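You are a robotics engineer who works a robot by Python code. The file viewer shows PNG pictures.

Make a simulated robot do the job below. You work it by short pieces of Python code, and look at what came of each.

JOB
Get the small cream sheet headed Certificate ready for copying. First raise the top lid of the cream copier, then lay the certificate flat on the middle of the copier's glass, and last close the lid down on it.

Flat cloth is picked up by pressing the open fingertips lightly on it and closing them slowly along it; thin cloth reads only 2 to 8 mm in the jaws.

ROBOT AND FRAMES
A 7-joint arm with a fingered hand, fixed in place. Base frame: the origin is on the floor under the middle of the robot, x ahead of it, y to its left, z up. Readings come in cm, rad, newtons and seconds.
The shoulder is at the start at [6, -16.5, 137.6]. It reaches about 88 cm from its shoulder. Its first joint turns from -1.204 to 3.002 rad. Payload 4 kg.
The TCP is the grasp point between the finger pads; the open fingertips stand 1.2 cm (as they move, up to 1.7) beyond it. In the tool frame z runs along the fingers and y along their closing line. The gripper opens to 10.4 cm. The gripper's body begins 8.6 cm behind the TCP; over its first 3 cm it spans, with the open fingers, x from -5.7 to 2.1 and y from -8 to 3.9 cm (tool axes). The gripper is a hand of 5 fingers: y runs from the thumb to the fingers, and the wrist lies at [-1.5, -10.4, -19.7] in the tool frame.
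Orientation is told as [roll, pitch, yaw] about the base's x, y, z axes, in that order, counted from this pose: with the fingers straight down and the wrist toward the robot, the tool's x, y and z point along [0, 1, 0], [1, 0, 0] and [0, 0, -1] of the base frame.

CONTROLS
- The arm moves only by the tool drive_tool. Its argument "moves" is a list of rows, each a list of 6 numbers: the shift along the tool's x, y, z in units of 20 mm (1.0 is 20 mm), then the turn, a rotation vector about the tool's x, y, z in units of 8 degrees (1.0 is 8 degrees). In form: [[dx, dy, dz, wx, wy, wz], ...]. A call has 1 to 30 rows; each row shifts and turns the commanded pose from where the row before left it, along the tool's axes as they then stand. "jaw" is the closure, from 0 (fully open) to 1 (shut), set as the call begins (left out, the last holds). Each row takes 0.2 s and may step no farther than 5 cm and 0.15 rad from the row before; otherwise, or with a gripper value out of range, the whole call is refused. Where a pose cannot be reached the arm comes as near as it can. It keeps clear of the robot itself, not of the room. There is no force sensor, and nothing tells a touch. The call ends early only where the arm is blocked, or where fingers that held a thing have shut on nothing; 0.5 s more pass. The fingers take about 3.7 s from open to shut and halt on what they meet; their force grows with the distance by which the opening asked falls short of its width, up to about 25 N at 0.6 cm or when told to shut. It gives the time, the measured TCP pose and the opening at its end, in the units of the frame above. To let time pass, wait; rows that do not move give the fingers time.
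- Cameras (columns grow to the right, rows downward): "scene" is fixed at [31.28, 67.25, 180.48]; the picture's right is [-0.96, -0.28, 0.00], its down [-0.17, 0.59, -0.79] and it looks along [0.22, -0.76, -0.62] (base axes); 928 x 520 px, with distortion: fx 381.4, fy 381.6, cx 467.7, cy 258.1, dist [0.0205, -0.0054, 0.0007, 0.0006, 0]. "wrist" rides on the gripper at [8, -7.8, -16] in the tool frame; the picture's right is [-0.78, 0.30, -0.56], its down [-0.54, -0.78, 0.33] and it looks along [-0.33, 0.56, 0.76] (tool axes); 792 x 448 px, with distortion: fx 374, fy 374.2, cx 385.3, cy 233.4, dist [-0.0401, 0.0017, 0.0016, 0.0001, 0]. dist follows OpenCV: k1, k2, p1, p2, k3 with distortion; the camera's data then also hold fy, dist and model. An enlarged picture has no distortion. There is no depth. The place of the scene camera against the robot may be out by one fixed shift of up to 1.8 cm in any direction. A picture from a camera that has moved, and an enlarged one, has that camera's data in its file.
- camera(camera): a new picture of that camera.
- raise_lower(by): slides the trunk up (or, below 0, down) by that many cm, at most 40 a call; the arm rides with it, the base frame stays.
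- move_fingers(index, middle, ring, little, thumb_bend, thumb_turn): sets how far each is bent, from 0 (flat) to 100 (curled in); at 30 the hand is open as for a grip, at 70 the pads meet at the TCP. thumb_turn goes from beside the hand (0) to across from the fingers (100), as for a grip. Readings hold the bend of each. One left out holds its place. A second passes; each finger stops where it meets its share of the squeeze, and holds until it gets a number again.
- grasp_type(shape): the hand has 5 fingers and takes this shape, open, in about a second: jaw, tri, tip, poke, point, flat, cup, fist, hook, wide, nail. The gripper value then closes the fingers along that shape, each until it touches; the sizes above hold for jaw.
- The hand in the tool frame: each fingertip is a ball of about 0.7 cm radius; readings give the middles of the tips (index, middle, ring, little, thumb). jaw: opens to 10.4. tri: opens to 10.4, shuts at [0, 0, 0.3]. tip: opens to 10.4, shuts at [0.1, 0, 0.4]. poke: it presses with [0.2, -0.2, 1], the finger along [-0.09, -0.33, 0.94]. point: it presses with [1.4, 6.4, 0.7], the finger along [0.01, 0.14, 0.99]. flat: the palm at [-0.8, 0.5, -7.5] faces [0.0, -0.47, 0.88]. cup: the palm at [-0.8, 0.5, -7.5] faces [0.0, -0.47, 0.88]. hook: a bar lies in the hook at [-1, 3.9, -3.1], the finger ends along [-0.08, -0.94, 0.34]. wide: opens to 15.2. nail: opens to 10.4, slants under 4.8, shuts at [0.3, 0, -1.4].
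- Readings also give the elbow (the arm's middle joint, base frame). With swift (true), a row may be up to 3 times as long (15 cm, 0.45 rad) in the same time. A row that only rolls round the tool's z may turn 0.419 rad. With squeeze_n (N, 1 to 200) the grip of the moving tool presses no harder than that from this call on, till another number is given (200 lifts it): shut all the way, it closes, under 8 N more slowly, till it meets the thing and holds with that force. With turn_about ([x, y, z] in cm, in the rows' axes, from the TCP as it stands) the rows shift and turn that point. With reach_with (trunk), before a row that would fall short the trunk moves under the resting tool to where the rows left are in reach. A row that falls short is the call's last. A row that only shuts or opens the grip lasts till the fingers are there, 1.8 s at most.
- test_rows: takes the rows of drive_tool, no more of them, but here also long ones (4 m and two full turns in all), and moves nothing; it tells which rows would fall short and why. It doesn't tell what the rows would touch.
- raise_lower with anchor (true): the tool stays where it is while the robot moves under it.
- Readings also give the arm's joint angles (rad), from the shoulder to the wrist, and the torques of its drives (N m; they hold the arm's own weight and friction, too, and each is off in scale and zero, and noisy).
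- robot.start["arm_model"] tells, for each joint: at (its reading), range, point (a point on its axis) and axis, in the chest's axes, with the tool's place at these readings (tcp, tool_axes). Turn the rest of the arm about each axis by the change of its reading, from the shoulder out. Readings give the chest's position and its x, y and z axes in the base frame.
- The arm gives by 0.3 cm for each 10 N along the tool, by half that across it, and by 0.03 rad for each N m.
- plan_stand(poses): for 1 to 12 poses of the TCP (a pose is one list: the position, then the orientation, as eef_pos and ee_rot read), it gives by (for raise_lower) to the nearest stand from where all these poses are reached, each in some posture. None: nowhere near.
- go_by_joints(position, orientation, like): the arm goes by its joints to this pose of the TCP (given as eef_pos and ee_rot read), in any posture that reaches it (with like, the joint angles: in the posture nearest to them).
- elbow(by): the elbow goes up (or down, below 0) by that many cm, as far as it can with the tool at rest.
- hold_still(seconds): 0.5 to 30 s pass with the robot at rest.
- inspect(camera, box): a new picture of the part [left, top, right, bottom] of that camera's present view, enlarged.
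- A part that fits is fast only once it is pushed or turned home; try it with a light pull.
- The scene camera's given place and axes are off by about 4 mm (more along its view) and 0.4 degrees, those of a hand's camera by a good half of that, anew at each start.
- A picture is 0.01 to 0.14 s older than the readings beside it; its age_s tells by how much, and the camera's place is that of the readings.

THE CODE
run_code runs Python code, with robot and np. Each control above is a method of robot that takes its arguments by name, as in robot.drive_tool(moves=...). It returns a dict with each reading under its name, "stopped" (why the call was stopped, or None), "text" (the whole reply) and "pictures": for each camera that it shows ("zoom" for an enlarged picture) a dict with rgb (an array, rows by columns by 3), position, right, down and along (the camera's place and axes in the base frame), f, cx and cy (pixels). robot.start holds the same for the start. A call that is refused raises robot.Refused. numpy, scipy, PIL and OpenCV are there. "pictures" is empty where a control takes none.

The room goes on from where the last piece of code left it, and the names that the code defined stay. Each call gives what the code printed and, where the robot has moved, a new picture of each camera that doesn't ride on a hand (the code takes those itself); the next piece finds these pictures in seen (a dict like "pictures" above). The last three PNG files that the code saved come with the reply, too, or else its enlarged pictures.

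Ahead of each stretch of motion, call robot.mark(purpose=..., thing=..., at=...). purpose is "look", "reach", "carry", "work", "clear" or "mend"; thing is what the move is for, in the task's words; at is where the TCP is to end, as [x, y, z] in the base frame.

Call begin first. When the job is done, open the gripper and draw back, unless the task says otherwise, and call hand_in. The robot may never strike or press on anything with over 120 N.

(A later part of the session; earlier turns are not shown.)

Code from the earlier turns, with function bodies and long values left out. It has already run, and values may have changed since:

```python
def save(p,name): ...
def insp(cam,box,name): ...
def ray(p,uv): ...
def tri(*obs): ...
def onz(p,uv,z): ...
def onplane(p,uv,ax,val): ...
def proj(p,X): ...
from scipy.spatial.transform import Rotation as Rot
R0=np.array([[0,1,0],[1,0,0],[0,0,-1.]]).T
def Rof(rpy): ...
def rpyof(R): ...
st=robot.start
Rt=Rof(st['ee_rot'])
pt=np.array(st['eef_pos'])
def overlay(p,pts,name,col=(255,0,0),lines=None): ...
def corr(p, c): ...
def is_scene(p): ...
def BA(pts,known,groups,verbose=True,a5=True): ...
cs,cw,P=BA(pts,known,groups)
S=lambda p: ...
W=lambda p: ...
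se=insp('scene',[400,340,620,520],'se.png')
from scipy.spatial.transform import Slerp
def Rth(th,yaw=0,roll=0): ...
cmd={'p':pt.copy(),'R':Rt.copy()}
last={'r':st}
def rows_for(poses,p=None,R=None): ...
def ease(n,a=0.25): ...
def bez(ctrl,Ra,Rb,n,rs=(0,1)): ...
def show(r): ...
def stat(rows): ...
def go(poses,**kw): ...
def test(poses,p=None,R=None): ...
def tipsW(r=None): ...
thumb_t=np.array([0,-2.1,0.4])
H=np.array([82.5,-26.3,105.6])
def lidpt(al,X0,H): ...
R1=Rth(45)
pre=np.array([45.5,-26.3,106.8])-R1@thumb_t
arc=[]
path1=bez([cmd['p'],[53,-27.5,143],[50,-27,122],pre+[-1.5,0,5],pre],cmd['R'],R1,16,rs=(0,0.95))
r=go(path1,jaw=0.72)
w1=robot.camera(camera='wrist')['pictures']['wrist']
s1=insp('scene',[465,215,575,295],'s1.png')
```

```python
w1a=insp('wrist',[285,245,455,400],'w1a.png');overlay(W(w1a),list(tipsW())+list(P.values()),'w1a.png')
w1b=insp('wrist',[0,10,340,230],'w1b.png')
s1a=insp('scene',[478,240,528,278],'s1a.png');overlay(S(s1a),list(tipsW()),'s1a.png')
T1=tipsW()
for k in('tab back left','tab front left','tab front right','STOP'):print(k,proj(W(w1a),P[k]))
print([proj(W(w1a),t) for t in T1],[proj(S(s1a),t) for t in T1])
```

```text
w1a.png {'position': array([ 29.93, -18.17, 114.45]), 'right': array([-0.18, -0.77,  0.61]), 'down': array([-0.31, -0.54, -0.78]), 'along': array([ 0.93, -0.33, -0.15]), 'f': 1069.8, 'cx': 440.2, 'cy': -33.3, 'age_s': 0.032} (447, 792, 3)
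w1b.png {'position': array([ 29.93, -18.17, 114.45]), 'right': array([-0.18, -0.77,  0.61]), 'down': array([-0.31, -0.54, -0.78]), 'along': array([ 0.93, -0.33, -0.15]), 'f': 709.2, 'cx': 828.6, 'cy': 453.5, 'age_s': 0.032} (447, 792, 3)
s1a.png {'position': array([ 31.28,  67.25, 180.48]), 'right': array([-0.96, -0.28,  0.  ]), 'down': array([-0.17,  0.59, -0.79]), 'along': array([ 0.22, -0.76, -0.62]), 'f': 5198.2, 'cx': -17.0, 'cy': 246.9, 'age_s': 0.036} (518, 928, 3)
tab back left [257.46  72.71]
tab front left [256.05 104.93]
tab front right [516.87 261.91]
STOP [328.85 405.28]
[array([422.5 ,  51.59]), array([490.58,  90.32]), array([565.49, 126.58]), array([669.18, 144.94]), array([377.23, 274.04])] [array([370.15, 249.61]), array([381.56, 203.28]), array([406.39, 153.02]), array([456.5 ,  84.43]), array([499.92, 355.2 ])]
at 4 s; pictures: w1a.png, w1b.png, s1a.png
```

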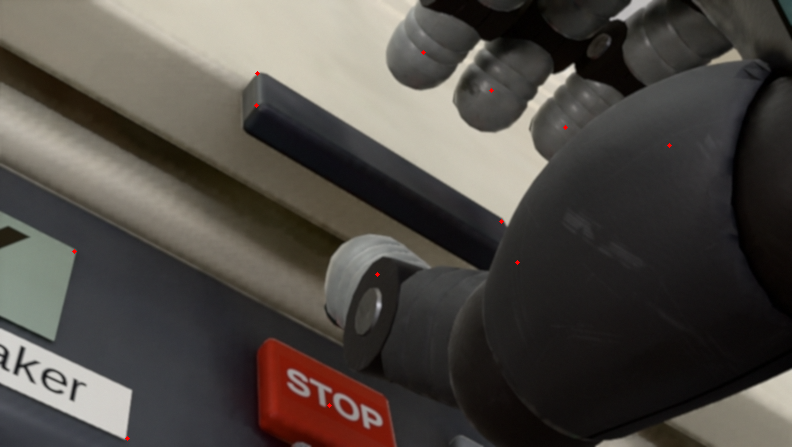

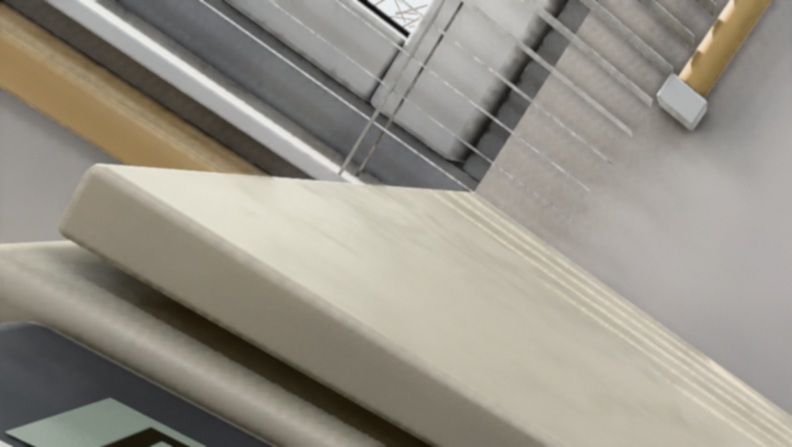

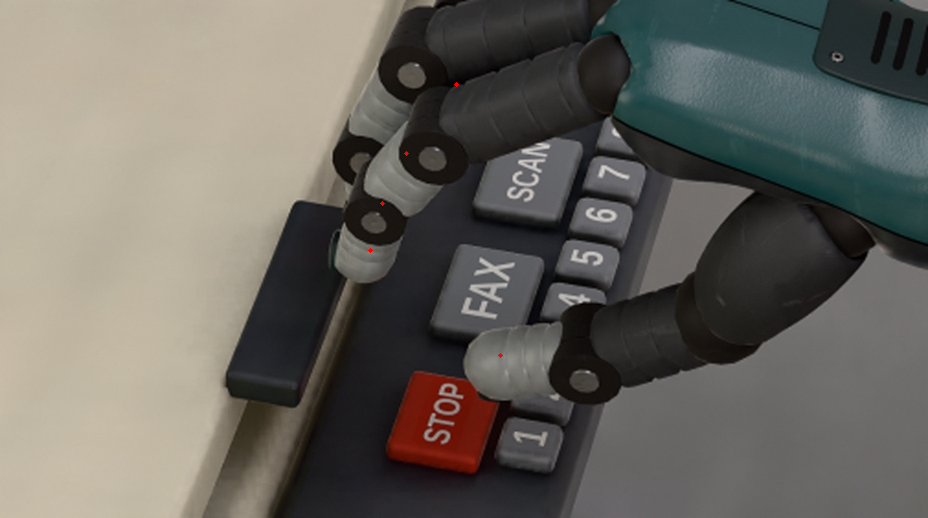

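```python
print([onplane(W(w1a),uv,0,49.5) for uv in[(244,128),(258,107),(480,268)]],'lid lower edge',[onplane(W(w1a),uv,0,51.0) for uv in[(0,45),(340,236)]])
thumb_t=np.array(last['r']['fingertips'][4])
R2=Rth(42);X0=np.array([50.05,-26.0,105.25]);p2=X0-R2@thumb_t
path=bez([cmd['p'],p2+[-2.8,0,0.2],p2+[-1.5,0,0],p2],cmd['R'],R2,6,rs=(0,0.6))
print(np.array([p+Q@thumb_t for p,Q in path]))
robot.mark(purpose='reach',thing='top lid of the copier',at=[float(a) for a in p2])
r=go(path);print(tipsW())
w2=insp('wrist',[285,245,455,400],'w2.png')
s2=insp('scene',[470,240,520,282],'s2.png');overlay(S(s2),list(tipsW()),'s2.png')
```

```text
[array([ 49.5 , -24.06, 106.25]), array([ 49.5 , -24.02, 106.78]), array([ 49.5 , -30.27, 106.23])] lid lower edge [array([ 51.  , -19.41, 104.52]), array([ 51.  , -27.86, 104.56])]
[[ 45.72 -26.26 106.61]
 [ 46.57 -26.15 106.07]
 [ 47.53 -26.06 105.64]
 [ 48.57 -26.01 105.36]
 [ 49.6  -26.   105.26]
 [ 50.05 -26.   105.25]]
rows (6, np.float64(1.1), np.float64(0.018))
{'stopped': None, 'clock': 5.9, 'eef_pos': [51.38, -25.83, 106.92], 'ee_rot': [-0.002, -0.735, 0.002], 'finger_gap': 3.03, 'bend': [59.0, 59.0, 59.0, 59.0, 58.0, 100.0], 'fingertips': [[0.62, 2.05, 0.35], [-1.05, 2.18, 0.38], [-2.73, 2.23, 0.05], [-4.3, 2.39, -1.23], [0.05, -2.29, 0.32]], 'joint angles': [-0.291, 0.702, -0.054, 2.145, -0.253, -0.51, 0.909], 'joint torques': [3.51, 8.18, 5.32, 5.52, -0.49, 0.9, -0.05], 'elbow': [0.32, -38.32, 112.1], 'chest position': [0.07, -0.43, 137.65]}
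cmd [ 51.47 -25.98 106.88] [-0.0, -0.733, 0.0] err [-0.09  0.15  0.04]
[[ 53.14 -25.21 108.03]
 [ 53.25 -26.88 108.1 ]
 [ 53.07 -28.56 108.38]
 [ 52.33 -30.13 109.44]
 [ 49.9  -25.78 105.15]]
w2.png {'position': array([ 34.95, -17.94, 113.52]), 'right': array([-0.16, -0.77,  0.61]), 'down': array([-0.35, -0.54, -0.77]), 'along': array([ 0.92, -0.34, -0.19]), 'f': 1069.8, 'cx': 440.2, 'cy': -33.3, 'age_s': 0.03} (447, 792, 3)
s2.png {'position': array([ 31.28,  67.25, 180.48]), 'right': array([-0.96, -0.28,  0.  ]), 'down': array([-0.17,  0.59, -0.79]), 'along': array([ 0.22, -0.76, -0.62]), 'f': 4707.4, 'cx': 127.3, 'cy': 223.7, 'age_s': 0.034} (518, 928, 3)
at 6 s; pictures: scene, w2.png, s2.png
```

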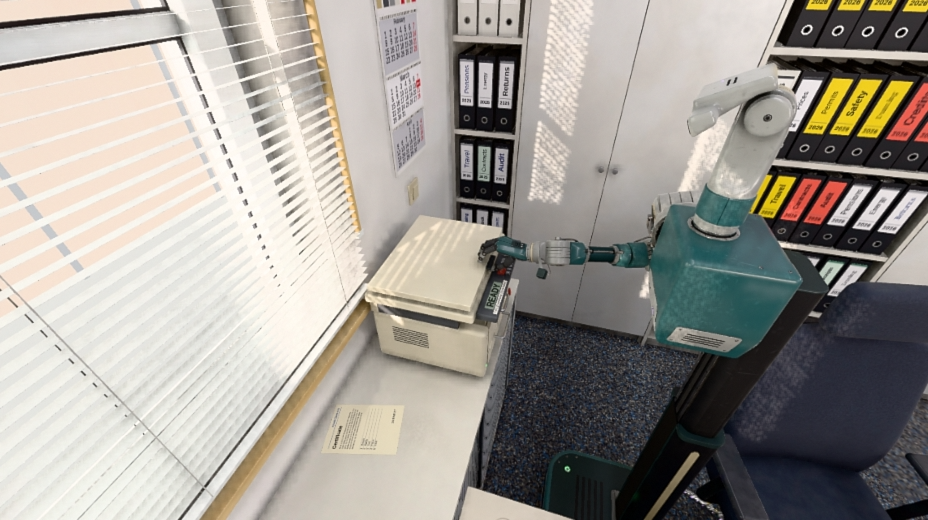

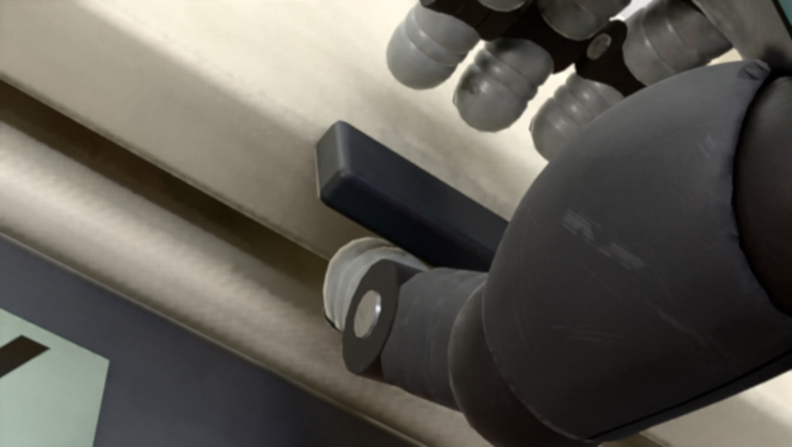

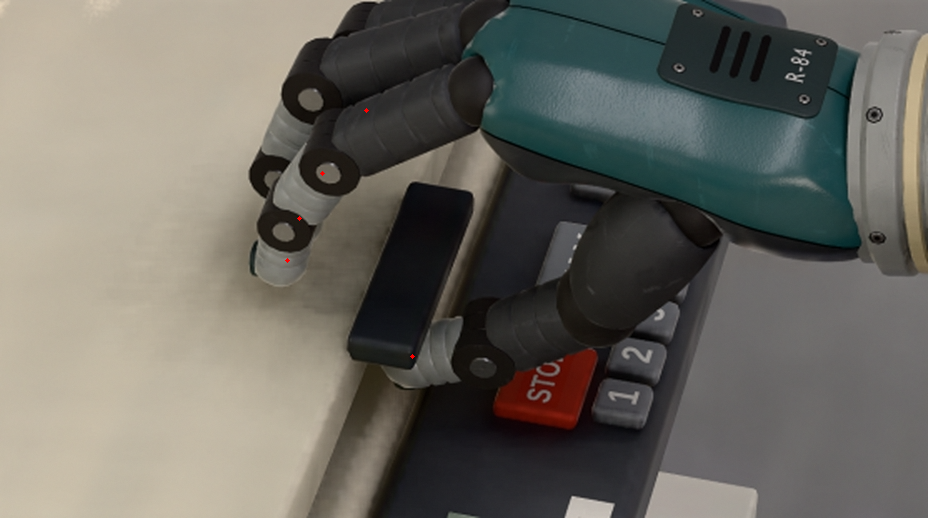

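```python
H=np.array([82.5,-26.0,105.3])
def arcpose(al,X0,H,th):
    Q=Rth(th);return (lidpt(al,X0,H)-Q@thumb_t,Q)
path=[arcpose(25*s,X0,H,42-4*s) for s in ease(10)]
robot.mark(purpose='work',thing='top lid of the copier',at=[float(a) for a in path[-1][0]])
r=go(path);print(tipsW())
w3=insp('wrist',[285,245,455,400],'w3.png')
w3f=robot.camera(camera='wrist')['pictures']['wrist'];save(w3f,'w3f.png')
s3=insp('scene',[350,180,550,340],'s3.png')
```

```text
rows (10, np.float64(1.79), np.float64(0.009))
{'stopped': None, 'clock': 8.2, 'eef_pos': [54.3, -25.94, 120.61], 'ee_rot': [0.004, -0.662, 0.0], 'finger_gap': 2.98, 'bend': [59.0, 59.0, 59.0, 59.0, 58.0, 100.0], 'fingertips': [[0.62, 2.05, 0.35], [-1.05, 2.18, 0.38], [-2.73, 2.23, 0.05], [-4.3, 2.39, -1.23], [0.03, -2.12, 0.31]], 'joint angles': [0.087, 1.028, -0.12, 2.293, 0.229, -0.913, 0.881], 'joint torques': [10.2, 11.74, 8.5, 2.29, -1.48, 1.68, -0.01], 'elbow': [9.64, -45.43, 120.21], 'chest position': [-0.09, -0.45, 137.52]}
cmd [ 54.6  -25.98 120.5 ] [0.0, -0.663, 0.0] err [-0.3   0.04  0.11]
[[ 56.13 -25.32 121.6 ]
 [ 56.26 -26.99 121.65]
 [ 56.1  -28.67 121.93]
 [ 55.44 -30.24 123.04]
 [ 52.82 -25.91 119.06]]
w3.png {'position': array([ 38.48, -17.97, 128.4 ]), 'right': array([-0.11, -0.78,  0.62]), 'down': array([-0.41, -0.53, -0.74]), 'along': array([ 0.91, -0.33, -0.26]), 'f': 1069.8, 'cx': 440.2, 'cy': -33.3, 'age_s': 0.036} (447, 792, 3)
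s3.png {'position': array([ 31.28,  67.25, 180.48]), 'right': array([-0.96, -0.28,  0.  ]), 'down': array([-0.17,  0.59, -0.79]), 'along': array([ 0.22, -0.76, -0.62]), 'f': 1237.7, 'cx': 521.2, 'cy': 253.0, 'age_s': 0.04} (518, 928, 3)
at 8 s; pictures: scene, w3.png, w3f.png, s3.png
```

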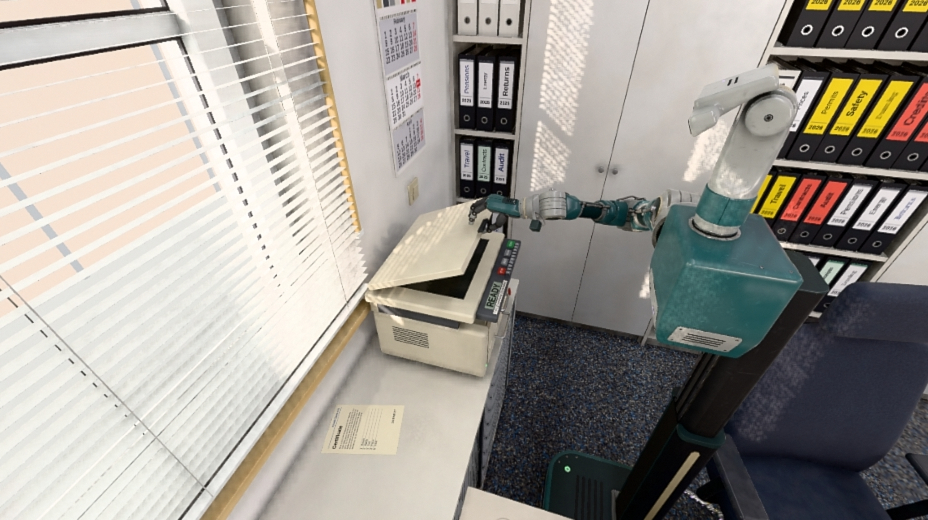

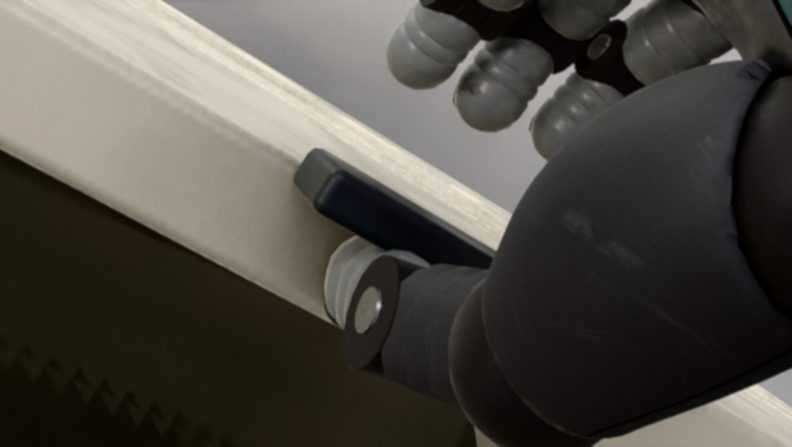

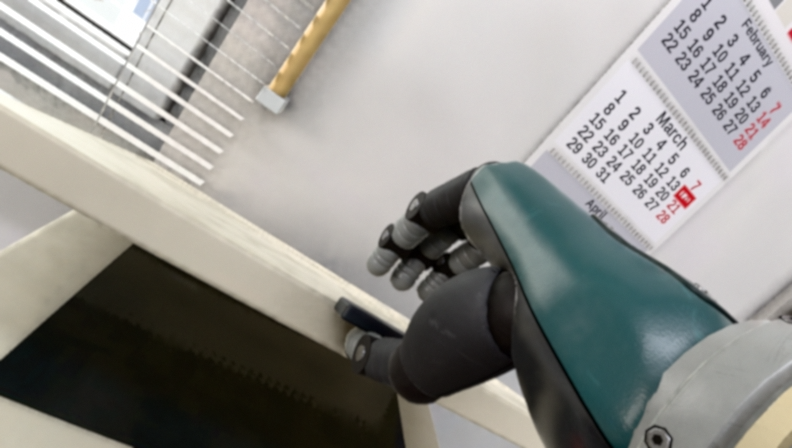

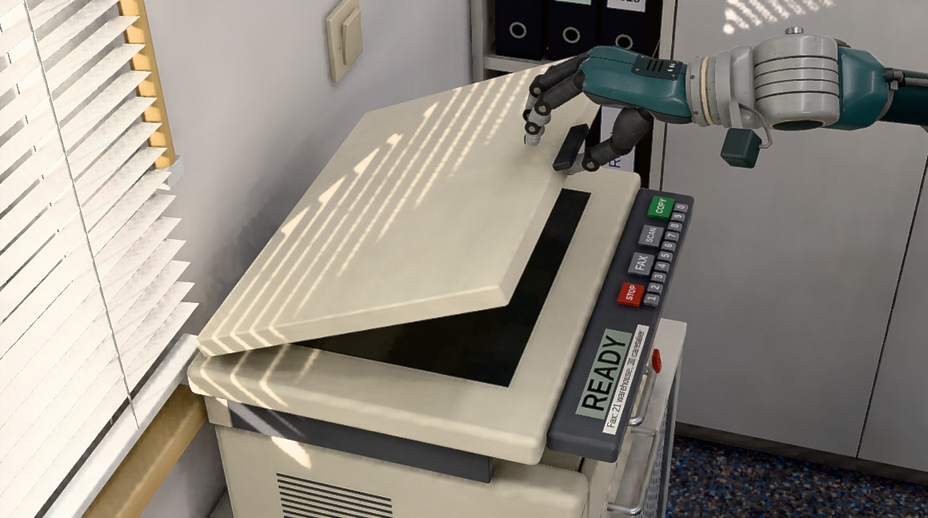

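```python
s3c=insp('scene',[350,265,430,325],'s3c.png')
s3b=insp('scene',[460,205,510,245],'s3b.png');overlay(S(s3b),list(tipsW()),'s3b.png')
s3d=insp('scene',[440,255,490,290],'s3d.png')
print('tab closed (w2)',[onplane(W(w2),uv,1,-24.03) for uv in[(337,121),(337,170),(320,198),(316,148)]])
print('tab now (w3)',[onplane(W(w3),uv,1,-24.03) for uv in[(314,148),(337,172),(315,208),(293,180)]])
am=st['arm_model']
def fk(q):
    pts_=np.array(am['point'],float);ax=np.array(am['axis'],float);tcp=np.array(am['tcp'],float);R=np.array(am['tool_axes'],float).T
    pts_=pts_.copy();ax=ax.copy();Rs=[];Racc=np.eye(3)
    for i in range(7):
        M=Rot.from_rotvec(ax[i]/np.linalg.norm(ax[i])*(q[i]-am['at'][i])).as_matrix();o=pts_[i].copy()
        pts_[i+1:]=(pts_[i+1:]-o)@M.T+o;ax[i+1:]=ax[i+1:]@M.T;tcp=M@(tcp-o)+o;R=M@R
    return pts_,ax,tcp,R
def jac(q,X=None):
    p,a,t,R=fk(q);X=t if X is None else X
    return np.array([np.cross(a[i],X-p[i])/100 for i in range(7)])
log=[([0.063,2.171,0.726,1.758,2.061,-1.529,0.55],[4.69,10.94,5.1,-5.86,-0.36,0.76,-0.04]),
([-0.501,0.654,0.084,2.276,-0.33,-0.44,0.939],[1.98,7.69,4.2,6.09,-0.32,0.65,-0.1])]
def gbasis(q):
    p,a,t,R=fk(q);B=[]
    for X,n in((p[3],3),(p[5],5),(p[6]+a[6]*6,7)):
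        J=jac(q,X)[:,2]*9.81;J[n:]=0;B.append(J)
    return np.array(B).T
def gfit():
    A=np.vstack([gbasis(q) for q,_ in log]);b=np.hstack([t for _,t in log]);m=np.linalg.lstsq(A,b,rcond=None)[0];return m,(b-A@m).reshape(-1,7)
m,res=gfit();print(m,res)
def force(r=None):
    r=r or last['r'];q=r['joint angles'];m,_=gfit();d=np.array(r['joint torques'])-gbasis(q)@m
    w=1/np.array([.6,.6,.4,.4,.12,.12,.12]);F=np.linalg.lstsq(jac(q)*w[:,None],d*w,rcond=None)[0]
    return F,d-jac(q)@F
print('force by hand on world',force())
print(force({'joint angles':[-0.291,0.702,-0.054,2.145,-0.253,-0.51,0.909],'joint torques':[3.51,8.18,5.32,5.52,-0.49,0.9,-0.05]}))
```

```text
s3c.png {'position': array([ 31.28,  67.25, 180.48]), 'right': array([-0.96, -0.28,  0.  ]), 'down': array([-0.17,  0.59, -0.79]), 'along': array([ 0.22, -0.76, -0.62]), 'f': 3301.6, 'cx': 1135.7, 'cy': -59.6, 'age_s': 0.04} (518, 928, 3)
s3b.png {'position': array([ 31.28,  67.25, 180.48]), 'right': array([-0.96, -0.28,  0.  ]), 'down': array([-0.17,  0.59, -0.79]), 'along': array([ 0.22, -0.76, -0.62]), 'f': 4945.7, 'cx': 239.8, 'cy': 688.3, 'age_s': 0.04} (518, 928, 3)
s3d.png {'position': array([ 31.28,  67.25, 180.48]), 'right': array([-0.96, -0.28,  0.  ]), 'down': array([-0.17,  0.59, -0.79]), 'along': array([ 0.22, -0.76, -0.62]), 'f': 5655.4, 'cx': 503.5, 'cy': 45.5, 'age_s': 0.04} (518, 928, 3)
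tab closed (w2) [array([ 50.69, -24.03, 106.94]), array([ 49.35, -24.03, 106.81]), array([ 49.17, -24.03, 106.35]), array([ 50.65, -24.03, 106.35])]
tab now (w3) [array([ 53.98, -24.03, 119.86]), array([ 52.54, -24.03, 120.49]), array([ 52.27, -24.03, 119.91]), array([ 53.75, -24.03, 119.26])]
[3.08 1.49 0.75] [[-0.93  0.09  0.08 -1.16 -0.09  0.32 -0.04]
 [ 0.28  0.04 -0.16 -0.32 -0.03  0.16 -0.1 ]]
force by hand on world (array([11.68,  0.84,  2.8 ]), array([-1.15,  0.68,  0.02,  0.01, -0.06,  0.11, -0.12]))
(array([ 2.53,  0.46, -0.31]), array([-1.64, -0.39,  0.38, -0.62, -0.15,  0.26, -0.07]))
at 8 s; pictures: s3c.png, s3b.png, s3d.png
```

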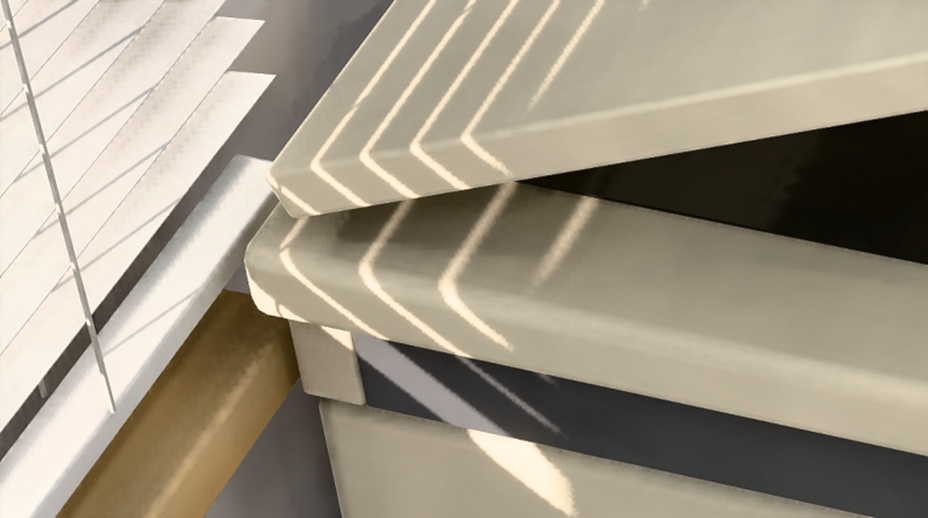

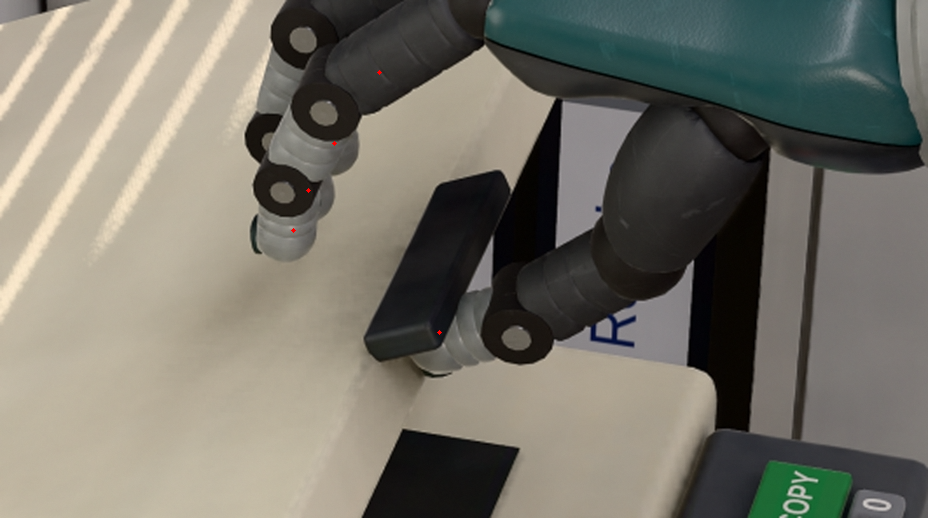

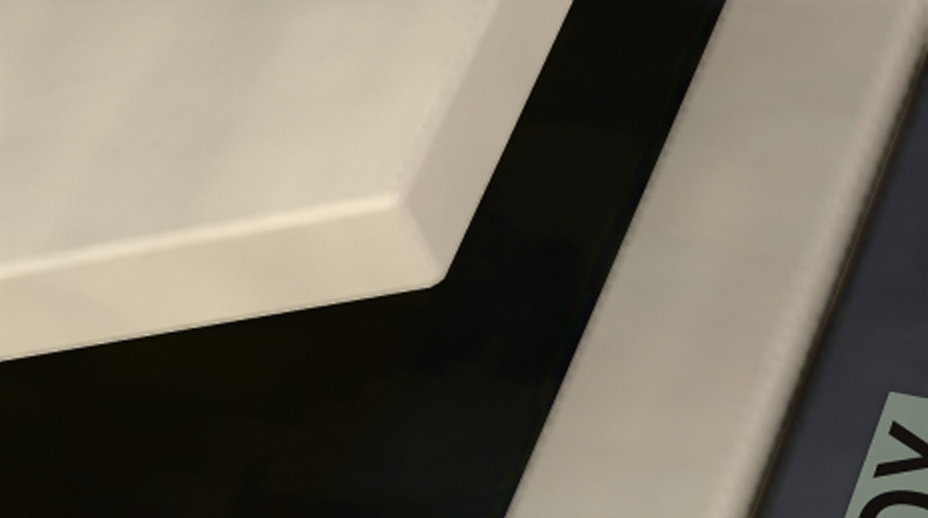

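```python
print('lid front now',[onplane(S(s3d),uv,1,-6.45) for uv in[(398,198),(443,286)]],[onplane(S(s3c),uv,1,-6.45) for uv in[(266,176),(294,219)]])
H=np.array([82.85,-26.0,106.6])
def polar(b,rad,th,y=-26.0,tip=None):
    Q=Rth(th);b=np.radians(b);tip=thumb_t if tip is None else tip
    return (np.array([H[0]-rad*np.cos(b),y,H[2]+rad*np.sin(b)])-Q@tip,Q)
def topolar(X):
    d=np.array(X)-H;return round(float(np.degrees(np.arctan2(d[2],-d[0]))),2),round(float(np.hypot(d[0],d[2])),2)
b0,r0=topolar(cmd['p']+cmd['R']@thumb_t);print(b0,r0)
path=[polar(b0+(63-b0)*s,r0+(32.95-r0)*min(1,s/0.12),38-13*s) for s in ease(13)]
test(path)
robot.mark(purpose='work',thing='top lid of the copier',at=[float(a) for a in path[-1][0]])
r=go(path);print(tipsW(),topolar(tipsW()[4]),force())
w4=insp('wrist',[285,245,455,400],'w4.png')
w4f=robot.camera(camera='wrist')['pictures']['wrist'];save(w4f,'w4f.png')
s4=insp('scene',[340,140,560,330],'s4.png')
```

```text
lid front now [array([ 53.87,  -6.45, 119.61]), array([ 53.06,  -6.45, 117.8 ])] [array([ 82.9 ,  -6.45, 106.6 ]), array([ 82.15,  -6.45, 104.8 ])]
22.55 32.25
every row is in reach
fingertips at the last pose, as now bent (base frame): [[71.7, -25.3, 137.7], [71.7, -27.0, 137.7], [71.6, -28.6, 138.1], [71.3, -30.2, 139.3], [67.7, -25.9, 136.0]]
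rows (13, np.float64(2.27), np.float64(0.022))
{'stopped': None, 'clock': 11.3, 'eef_pos': [69.75, -25.97, 137.0], 'ee_rot': [0.001, -0.434, 0.002], 'finger_gap': 2.97, 'bend': [59.0, 59.0, 59.0, 59.0, 58.0, 100.0], 'fingertips': [[0.62, 2.05, 0.35], [-1.05, 2.18, 0.38], [-2.73, 2.23, 0.05], [-4.3, 2.39, -1.23], [0.03, -2.12, 0.31]], 'joint angles': [1.173, 0.721, -0.504, 1.611, 0.686, -1.361, 0.407], 'joint torques': [18.08, 4.54, 7.67, 2.41, -0.99, 2.28, -0.04], 'elbow': [30.56, -38.34, 129.33], 'chest position': [0.44, -0.48, 137.61]}
cmd [ 69.73 -25.98 137.1 ] [0.0, -0.436, 0.0] err [ 0.02  0.01 -0.1 ]
[[ 71.76 -25.35 137.55]
 [ 71.89 -27.02 137.57]
 [ 71.8  -28.7  137.89]
 [ 71.41 -30.27 139.12]
 [ 67.96 -25.94 135.83]] (63.0, 32.8) (array([ 8.19, -0.51,  3.04]), array([-2.13,  1.32,  0.78,  0.43,  0.11,  0.16, -0.12]))
w4.png {'position': array([ 56.03, -18.  , 148.3 ]), 'right': array([ 0.04, -0.78,  0.63]), 'down': array([-0.56, -0.54, -0.63]), 'along': array([ 0.83, -0.33, -0.46]), 'f': 1069.8, 'cx': 440.2, 'cy': -33.3, 'age_s': 0.029} (447, 792, 3)
s4.png {'position': array([ 31.28,  67.25, 180.48]), 'right': array([-0.96, -0.28,  0.  ]), 'down': array([-0.17,  0.59, -0.79]), 'along': array([ 0.22, -0.76, -0.62]), 'f': 1042.3, 'cx': 512.1, 'cy': 322.1, 'age_s': 0.033} (518, 928, 3)
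at 11 s; pictures: scene, w4.png, w4f.png, s4.png
```

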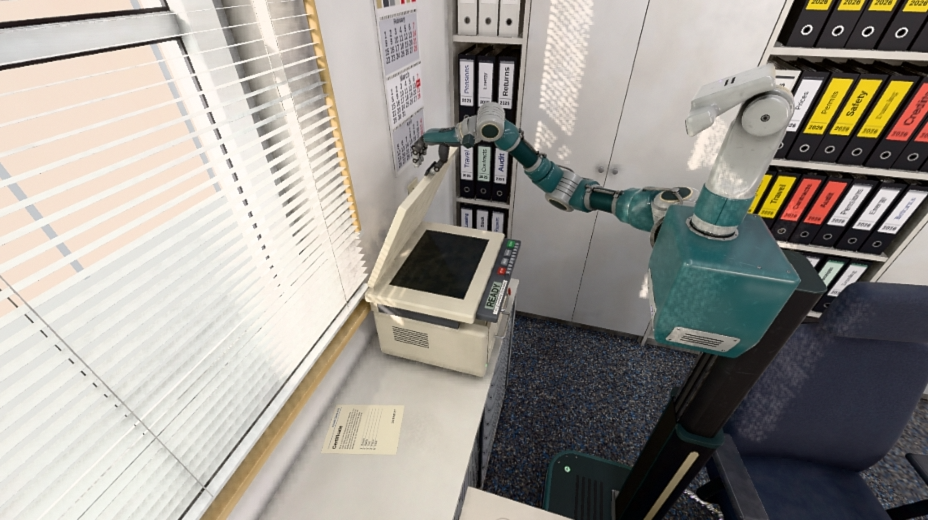

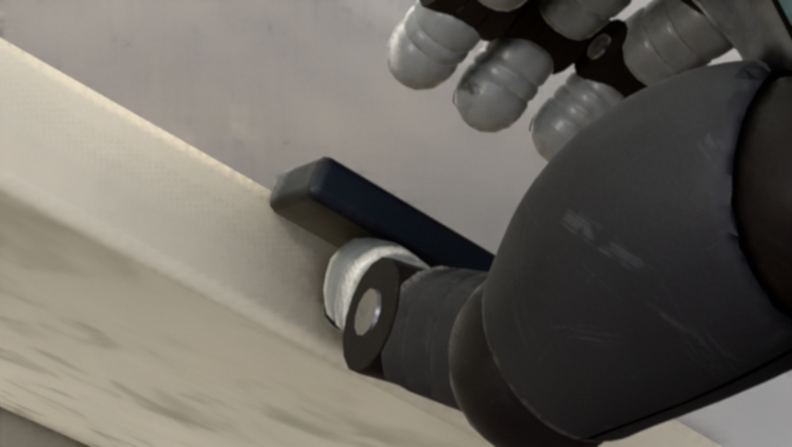

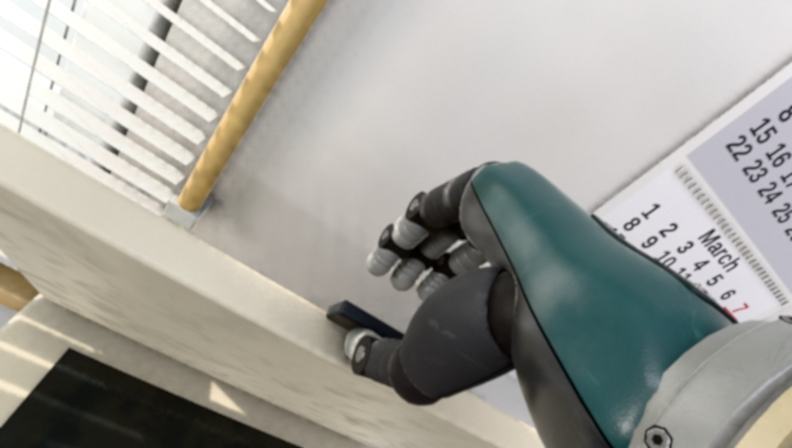

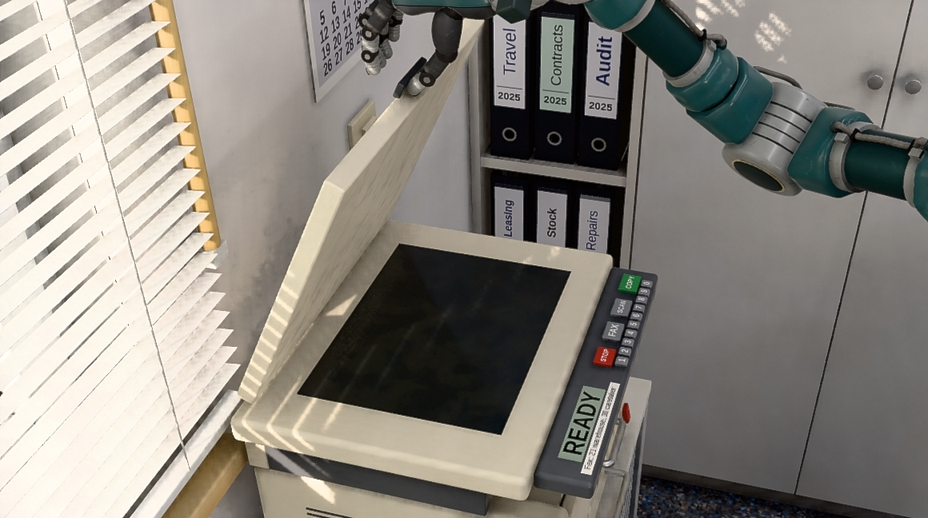

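```python
print('lid',[topolar(onplane(S(s4),uv,1,-6.45)) for uv in[(324,182)]])
def ftan():
    F,_=force();b=np.radians(topolar(tipsW()[4])[0]);return F[0]*np.sin(b)+F[2]*np.cos(b),F[0]*np.cos(b)-F[2]*np.sin(b)
f0=ftan()[0];print(f0)
robot.mark(purpose='work',thing='top lid of the copier',at=[float(a) for a in polar(85.5,32.95,22)[0]])
b=63
while b<85:
    b+=2.5;pose=polar(b,32.95,25-3*(b-63)/22.5)
    r=robot.drive_tool(moves=rows_for([pose]));cmd['p'],cmd['R']=pose;last['r']=r
    e=np.array(r['eef_pos'])-cmd['p'];f=ftan()
    print(b,r['clock'],r['stopped'],topolar(tipsW()[4]),e,np.round(f,1),r['fingertips'][4],r['joint torques'])
    if r['stopped'] or f[0]>f0+6 or np.linalg.norm(e)>0.45 or r['fingertips'][4][1]<-2.45: break
w5=insp('wrist',[285,245,455,400],'w5.png')
s5=insp('scene',[300,110,560,330],'s5.png')
```

```text
lid [(64.73, 31.79)]
8.676423353685658
65.5 11.9 None (65.8, 33.02) [0.08 0.16 0.17] [8.6 1.7] [0.03, -2.12, 0.31] [18.11, 3.86, 6.86, 2.59, -0.79, 2.2, -0.02]
68.0 12.6 None (68.15, 33.11) [-0.03  0.06  0.22] [9.1 1.7] [0.03, -2.12, 0.31] [18.61, 2.73, 6.56, 3.05, -0.66, 2.3, 0.1]
70.5 13.3 None (70.38, 33.05) [0.02 0.16 0.17] [8.  0.9] [-0.02, -2.3, 0.31] [19.13, 2.17, 6.27, 3.75, -0.43, 2.21, 0.07]
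73.0 13.9 None (73.16, 32.98) [0.15 0.13 0.15] [8.2 1.4] [0.07, -2.25, 0.31] [19.21, 2.41, 5.8, 3.74, -0.53, 2.1, 0.04]
75.5 14.6 None (75.33, 33.2) [-0.08  0.08  0.3 ] [9.8 1.7] [0.07, -2.25, 0.31] [20.23, 1.26, 5.47, 3.45, -0.58, 2.24, 0.01]
78.0 15.2 None (77.88, 33.09) [-0.03  0.03  0.21] [8.  0.6] [0.07, -2.25, 0.31] [20.82, 1.57, 5.44, 4.04, -0.32, 2.07, 0.09]
80.5 16.0 None (78.43, 33.21) [-0.49 -0.08  0.5 ] [16.6  3.5] [-0.02, -3.01, 0.4] [20.44, 1.0, 4.56, 3.15, -0.82, 3.06, -0.06]
w5.png {'position': array([ 65.66, -17.9 , 152.27]), 'right': array([ 0.06, -0.78,  0.63]), 'down': array([-0.59, -0.54, -0.61]), 'along': array([ 0.81, -0.33, -0.49]), 'f': 1069.8, 'cx': 440.2, 'cy': -33.3, 'age_s': 0.042} (447, 792, 3)
s5.png {'position': array([ 31.28,  67.25, 180.48]), 'right': array([-0.96, -0.28,  0.  ]), 'down': array([-0.17,  0.59, -0.79]), 'along': array([ 0.22, -0.76, -0.62]), 'f': 900.9, 'cx': 552.5, 'cy': 348.8, 'age_s': 0.046} (518, 928, 3)
at 16 s; pictures: scene, w5.png, s5.png
```

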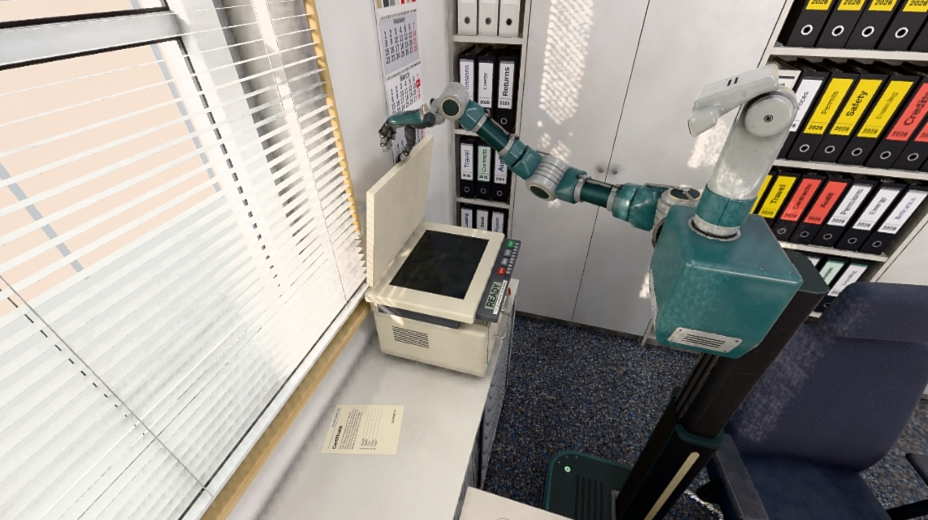

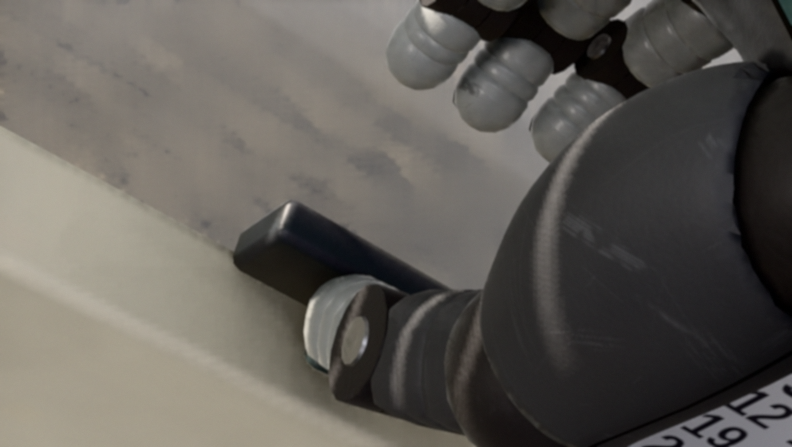

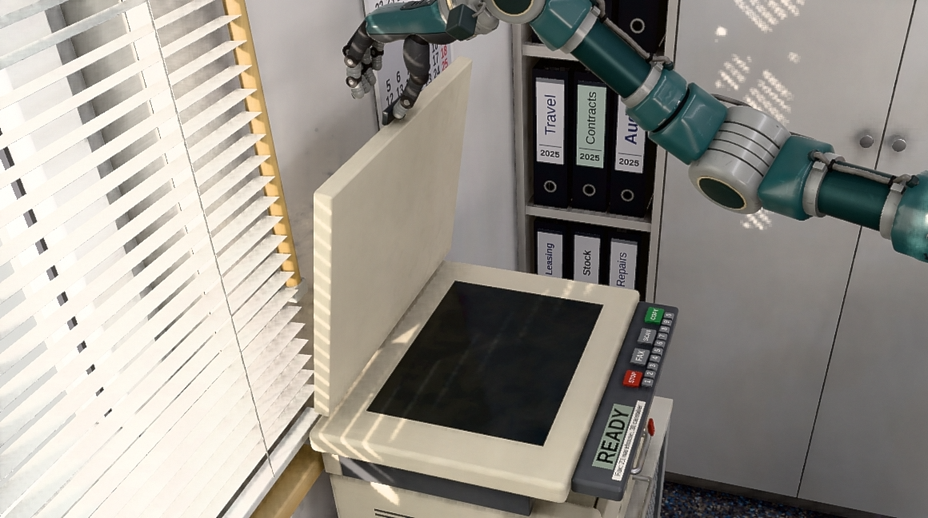

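```python
print('lid',[topolar(onplane(S(s5),uv,1,-6.45)) for uv in[(314,192)]])
path=[polar(78.5,32.95,22.8),polar(76,33.1,23),polar(74.5,33.3,23)]
robot.mark(purpose='clear',thing='top lid of the copier',at=[float(a) for a in path[-1][0]])
r=go(path);print([topolar(t) for t in tipsW()],ftan())
w6=insp('wrist',[285,245,455,400],'w6.png')
s6=insp('scene',[300,110,560,330],'s6.png')
s6g=insp('scene',[370,215,520,315],'s6g.png')
```

```text
lid [(80.18, 32.12)]
rows (3, np.float64(1.45), np.float64(0.003))
{'stopped': None, 'clock': 17.7, 'eef_pos': [75.57, -25.86, 139.97], 'ee_rot': [0.002, -0.399, 0.0], 'finger_gap': 2.93, 'bend': [59.0, 58.0, 59.0, 59.0, 59.0, 100.0], 'fingertips': [[0.6, 2.16, 0.35], [-1.05, 2.18, 0.38], [-2.73, 2.23, 0.05], [-4.3, 2.39, -1.23], [0.06, -2.18, 0.33]], 'joint angles': [1.36, 0.585, -0.569, 1.278, 0.679, -1.314, 0.281], 'joint torques': [17.26, 2.14, 5.0, 2.75, -0.24, 0.85, -0.02], 'elbow': [34.55, -34.31, 133.28], 'chest position': [0.52, -0.33, 137.72]}
cmd [ 75.83 -25.98 139.77] [0.0, -0.401, 0.0] err [-0.26  0.12  0.2 ]
[(81.35, 34.28), (81.4, 34.25), (81.34, 34.58), (81.09, 35.86), (74.13, 33.5)] (np.float64(3.148429152835498), np.float64(3.7705653093172913))
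w6.png {'position': array([ 62.34, -17.81, 151.5 ]), 'right': array([ 0.06, -0.78,  0.63]), 'down': array([-0.59, -0.54, -0.61]), 'along': array([ 0.81, -0.33, -0.49]), 'f': 1069.8, 'cx': 440.2, 'cy': -33.3, 'age_s': 0.031} (447, 792, 3)
s6.png {'position': array([ 31.28,  67.25, 180.48]), 'right': array([-0.96, -0.28,  0.  ]), 'down': array([-0.17,  0.59, -0.79]), 'along': array([ 0.22, -0.76, -0.62]), 'f': 900.9, 'cx': 552.5, 'cy': 348.8, 'age_s': 0.035} (518, 928, 3)
s6g.png {'position': array([ 31.28,  67.25, 180.48]), 'right': array([-0.96, -0.28,  0.  ]), 'down': array([-0.17,  0.59, -0.79]), 'along': array([ 0.22, -0.76, -0.62]), 'f': 1979.8, 'cx': 581.5, 'cy': 223.4, 'age_s': 0.035} (518, 928, 3)
at 18 s; pictures: scene, w6.png, s6.png, s6g.png
```

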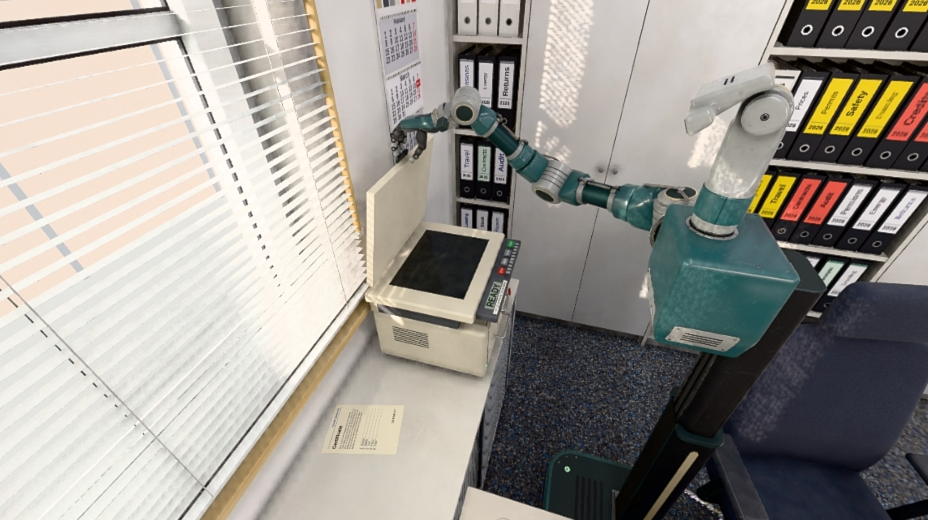

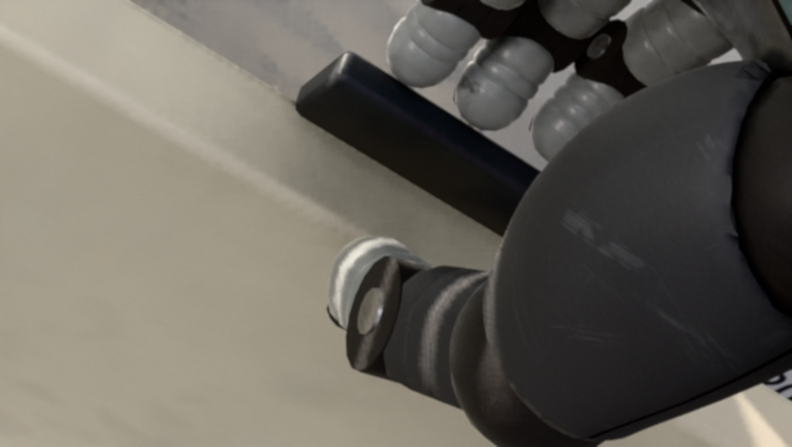

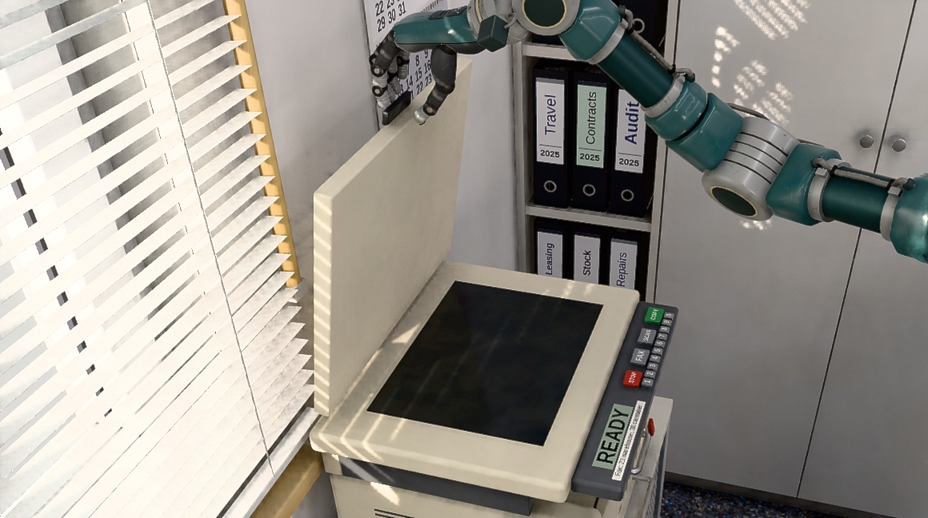

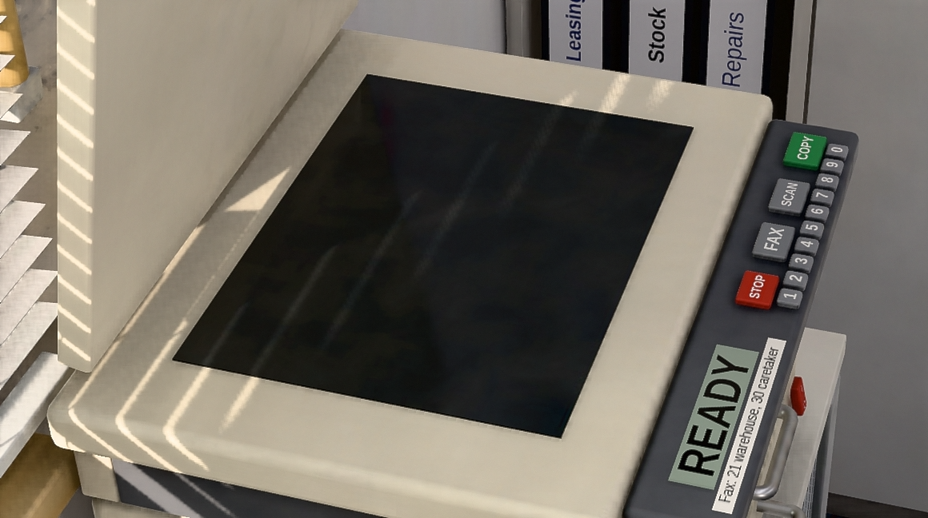

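```python
log.append((last['r']['joint angles'],last['r']['joint torques']));print(gfit())
print(tri((S(s6g),(172,359)),(W(w3f),(133,244)),(W(w4f),(69,348))))
for z in(104.0,104.2):
    G=np.array([onz(S(s6g),uv,z) for uv in[(172,359),(367,73),(694,127),(561,438)]]);print(G,G.mean(0))
print('side table',[onz(S(se),uv,74) for uv in[(342,423),(650,515),(318,515)]])
PC=np.array([P['paper '+k] for k in('TL','TR','BR','BL')]);pc=PC.mean(0);u=(PC[0]+PC[1]-PC[2]-PC[3]);u/=np.linalg.norm(u);yawp=np.degrees(np.arctan2(u[1],u[0]));print(pc,u,yawp)
near=pc-10.5*u
fing_t=np.array([-0.2,5.87,0.4])
def fpose(X,th,yaw,tip=fing_t,roll=0):
    Q=Rth(th,yaw,roll);return (np.array(X)-Q@tip,Q)
def short(r): return r['text'].split('\n')[0]
for dz in(20,25,30,35,40):
    up=np.array([0,0,dz])
    A=fpose(near+7*u+[0,0,0.7]+up,-8,yawp)
    B=fpose(near+(7-28.7)*u+[0,0,0.7]+up,-8,yawp)
    C=(near+(2.7-28.7)*u+up,Rth(55,yawp))
    ps=[(cmd['p']+[-5,3,3],cmd['R']),(np.array([66,5,135]),Rth(5,10)),(A[0]+[0,0,4],A[1]),A,B,C]
    print(dz,short(robot.test_rows(moves=rows_for(ps))))
```

```text
(array([2.83, 1.07, 0.89]), array([[-0.37,  1.09,  0.58, -1.7 , -0.04,  0.25, -0.04],
       [ 0.39,  0.76,  0.22,  0.29,  0.02,  0.07, -0.1 ],
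       [-1.5 ,  0.63,  0.32, -0.48, -0.  ,  0.02, -0.02]]))
(array([ 78.47, -11.36, 101.57]), [1.82, 2.46, 0.85])
[[ 78.56 -11.25 104.  ]
 [ 78.5  -43.22 104.  ]
 [ 54.47 -43.11 104.  ]
 [ 54.53 -11.18 104.  ]] [ 66.52 -27.19 104.  ]
[[ 78.44 -11.05 104.2 ]
 [ 78.38 -42.93 104.2 ]
 [ 54.41 -42.83 104.2 ]
 [ 54.47 -10.98 104.2 ]] [ 66.42 -26.95 104.2 ]
side table [array([42.77, 25.3 , 74.  ]), array([15.74, 25.01, 74.  ]), array([42.74, 32.78, 74.  ])]
[76.3  18.44 73.65] [0.97 0.26 0.  ] 14.856558073562475
20 every row is in reach
25 every row is in reach
30 every row is in reach
35 every row is in reach
40 every row is in reach
at 18 s; pictures: scene
```

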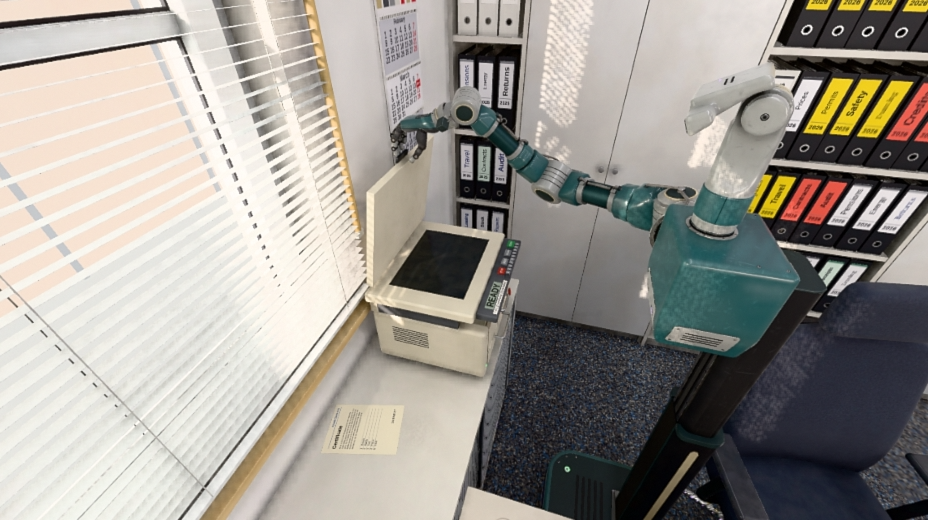

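```python
print('body corner',onz(S(se),(388,107),73.9),onz(S(se),(90,38),73.9))
boxes={'body':([46.2,-49.3,73.6],[83.5,-5.6,99]),'scan':([49.7,-49.4,99],[83.9,-5.4,104.1]),'panel':([43.5,-47.3,100.8],[49.8,-7.3,103.5]),'handles':([42.8,-34,76],[46.3,-21,93]),'desk':([44.3,-55,0],[91,100,73.7]),'table':([-30,24.5,60],[43,100,75])}
def clear_of(segs):
    out={}
    for n,(A,B,rad) in segs.items():
        Q=np.linspace(A,B,40)
        d={k:np.linalg.norm(np.maximum(0,np.maximum(np.array(lo)-Q,Q-np.array(hi))),axis=1).min()-rad for k,(lo,hi) in boxes.items()}
        k=min(d,key=d.get);out[n]=(k,round(float(d[k]),1))
    return out
def armclear(r=None,dz=0):
    r=r or last['r'];up=np.array([0,0,dz]);E=np.array(r['elbow'])+up
    Wr=np.array(r['eef_pos'])+Rof(r['ee_rot'])@np.array([-1.5,-10.4,-19.7])+up;Sh=np.array(r['chest position'])+[5.86,-16.04,0]+up
    return clear_of({'upper':(Sh,E,5),'fore':(E,Wr,4)})
A=fpose(near+7*u+[0,0,0.7],-8,yawp)
hov=A[0]+[0,0,25+3.5]
path=bez([cmd['p'],[72,-25.5,147],[58,-20,143],[61,8,132],hov+[0,0,10],hov],cmd['R'],A[1],20,rs=(0.1,0.9))
print(np.array([p for p,_ in path]),stat(rows_for(path)))
t=test(path)
if 'every row' in t['text']:
    robot.mark(purpose='reach',thing='certificate',at=[float(a) for a in A[0]])
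    r=go(path,jaw=0.0);print(armclear(),armclear(dz=-25))
    w7=robot.camera(camera='wrist')['pictures']['wrist'];overlay(W(w7),list(tipsW())+list(PC),'w7.png')
```

```text
body corner [46.93 -8.04 73.9 ] [83.76 -7.53 73.9 ]
[[ 75.41 -25.91 140.44]
 [ 74.29 -25.59 141.6 ]
 [ 72.27 -24.58 142.63]
 [ 69.71 -22.44 142.81]
 [ 67.3  -19.2  141.93]
 [ 65.57 -15.61 140.38]
 [ 64.43 -11.96 138.45]
 [ 63.73  -8.34 136.26]
 [ 63.38  -4.81 133.86]
 [ 63.31  -1.38 131.28]
 [ 63.47   1.89 128.52]
 [ 63.82   4.99 125.58]
 [ 64.33   7.88 122.45]
 [ 64.97  10.5  119.12]
 [ 65.69  12.78 115.56]
 [ 66.4   14.55 111.91]
 [ 66.91  15.6  108.81]
 [ 67.19  16.09 106.41]
 [ 67.29  16.24 104.81]
 [ 67.3   16.26 104.06]] (20, np.float64(4.29), np.float64(0.047))
every row is in reach
fingertips at the last pose, as now bent (base frame): [[69.1, 17.4, 103.4], [69.5, 15.8, 103.4], [70.0, 14.2, 103.8], [70.8, 12.8, 104.9], [65.1, 15.7, 104.1]]
rows (20, np.float64(4.29), np.float64(0.047))
{'stopped': None, 'clock': 22.8, 'eef_pos': [67.16, 16.29, 104.02], 'ee_rot': [-0.002, 0.139, 0.259], 'finger_gap': 9.8, 'bend': [32.0, 30.0, 30.0, 30.0, 34.0, 97.0], 'fingertips': [[0.65, 5.49, 0.35], [-1.05, 5.88, 0.37], [-2.77, 5.99, 0.01], [-4.24, 5.65, -1.94], [0.01, -5.94, 0.2]], 'joint angles': [1.276, -0.119, -1.407, 0.778, 0.895, -1.098, 0.717], 'joint torques': [18.39, -1.44, 5.03, 1.8, -0.35, 0.53, -0.08], 'elbow': [38.08, -10.25, 128.3], 'chest position': [0.65, -0.03, 137.57]}
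cmd [ 67.3   16.26 104.06] [0.0, 0.14, 0.259] err [-0.14  0.03 -0.04]
{'upper': ('panel', 20.4), 'fore': ('scan', 19.4)} {'upper': ('panel', 0.4), 'fore': ('panel', -2.1)}
at 23 s; pictures: scene, w7.png
```

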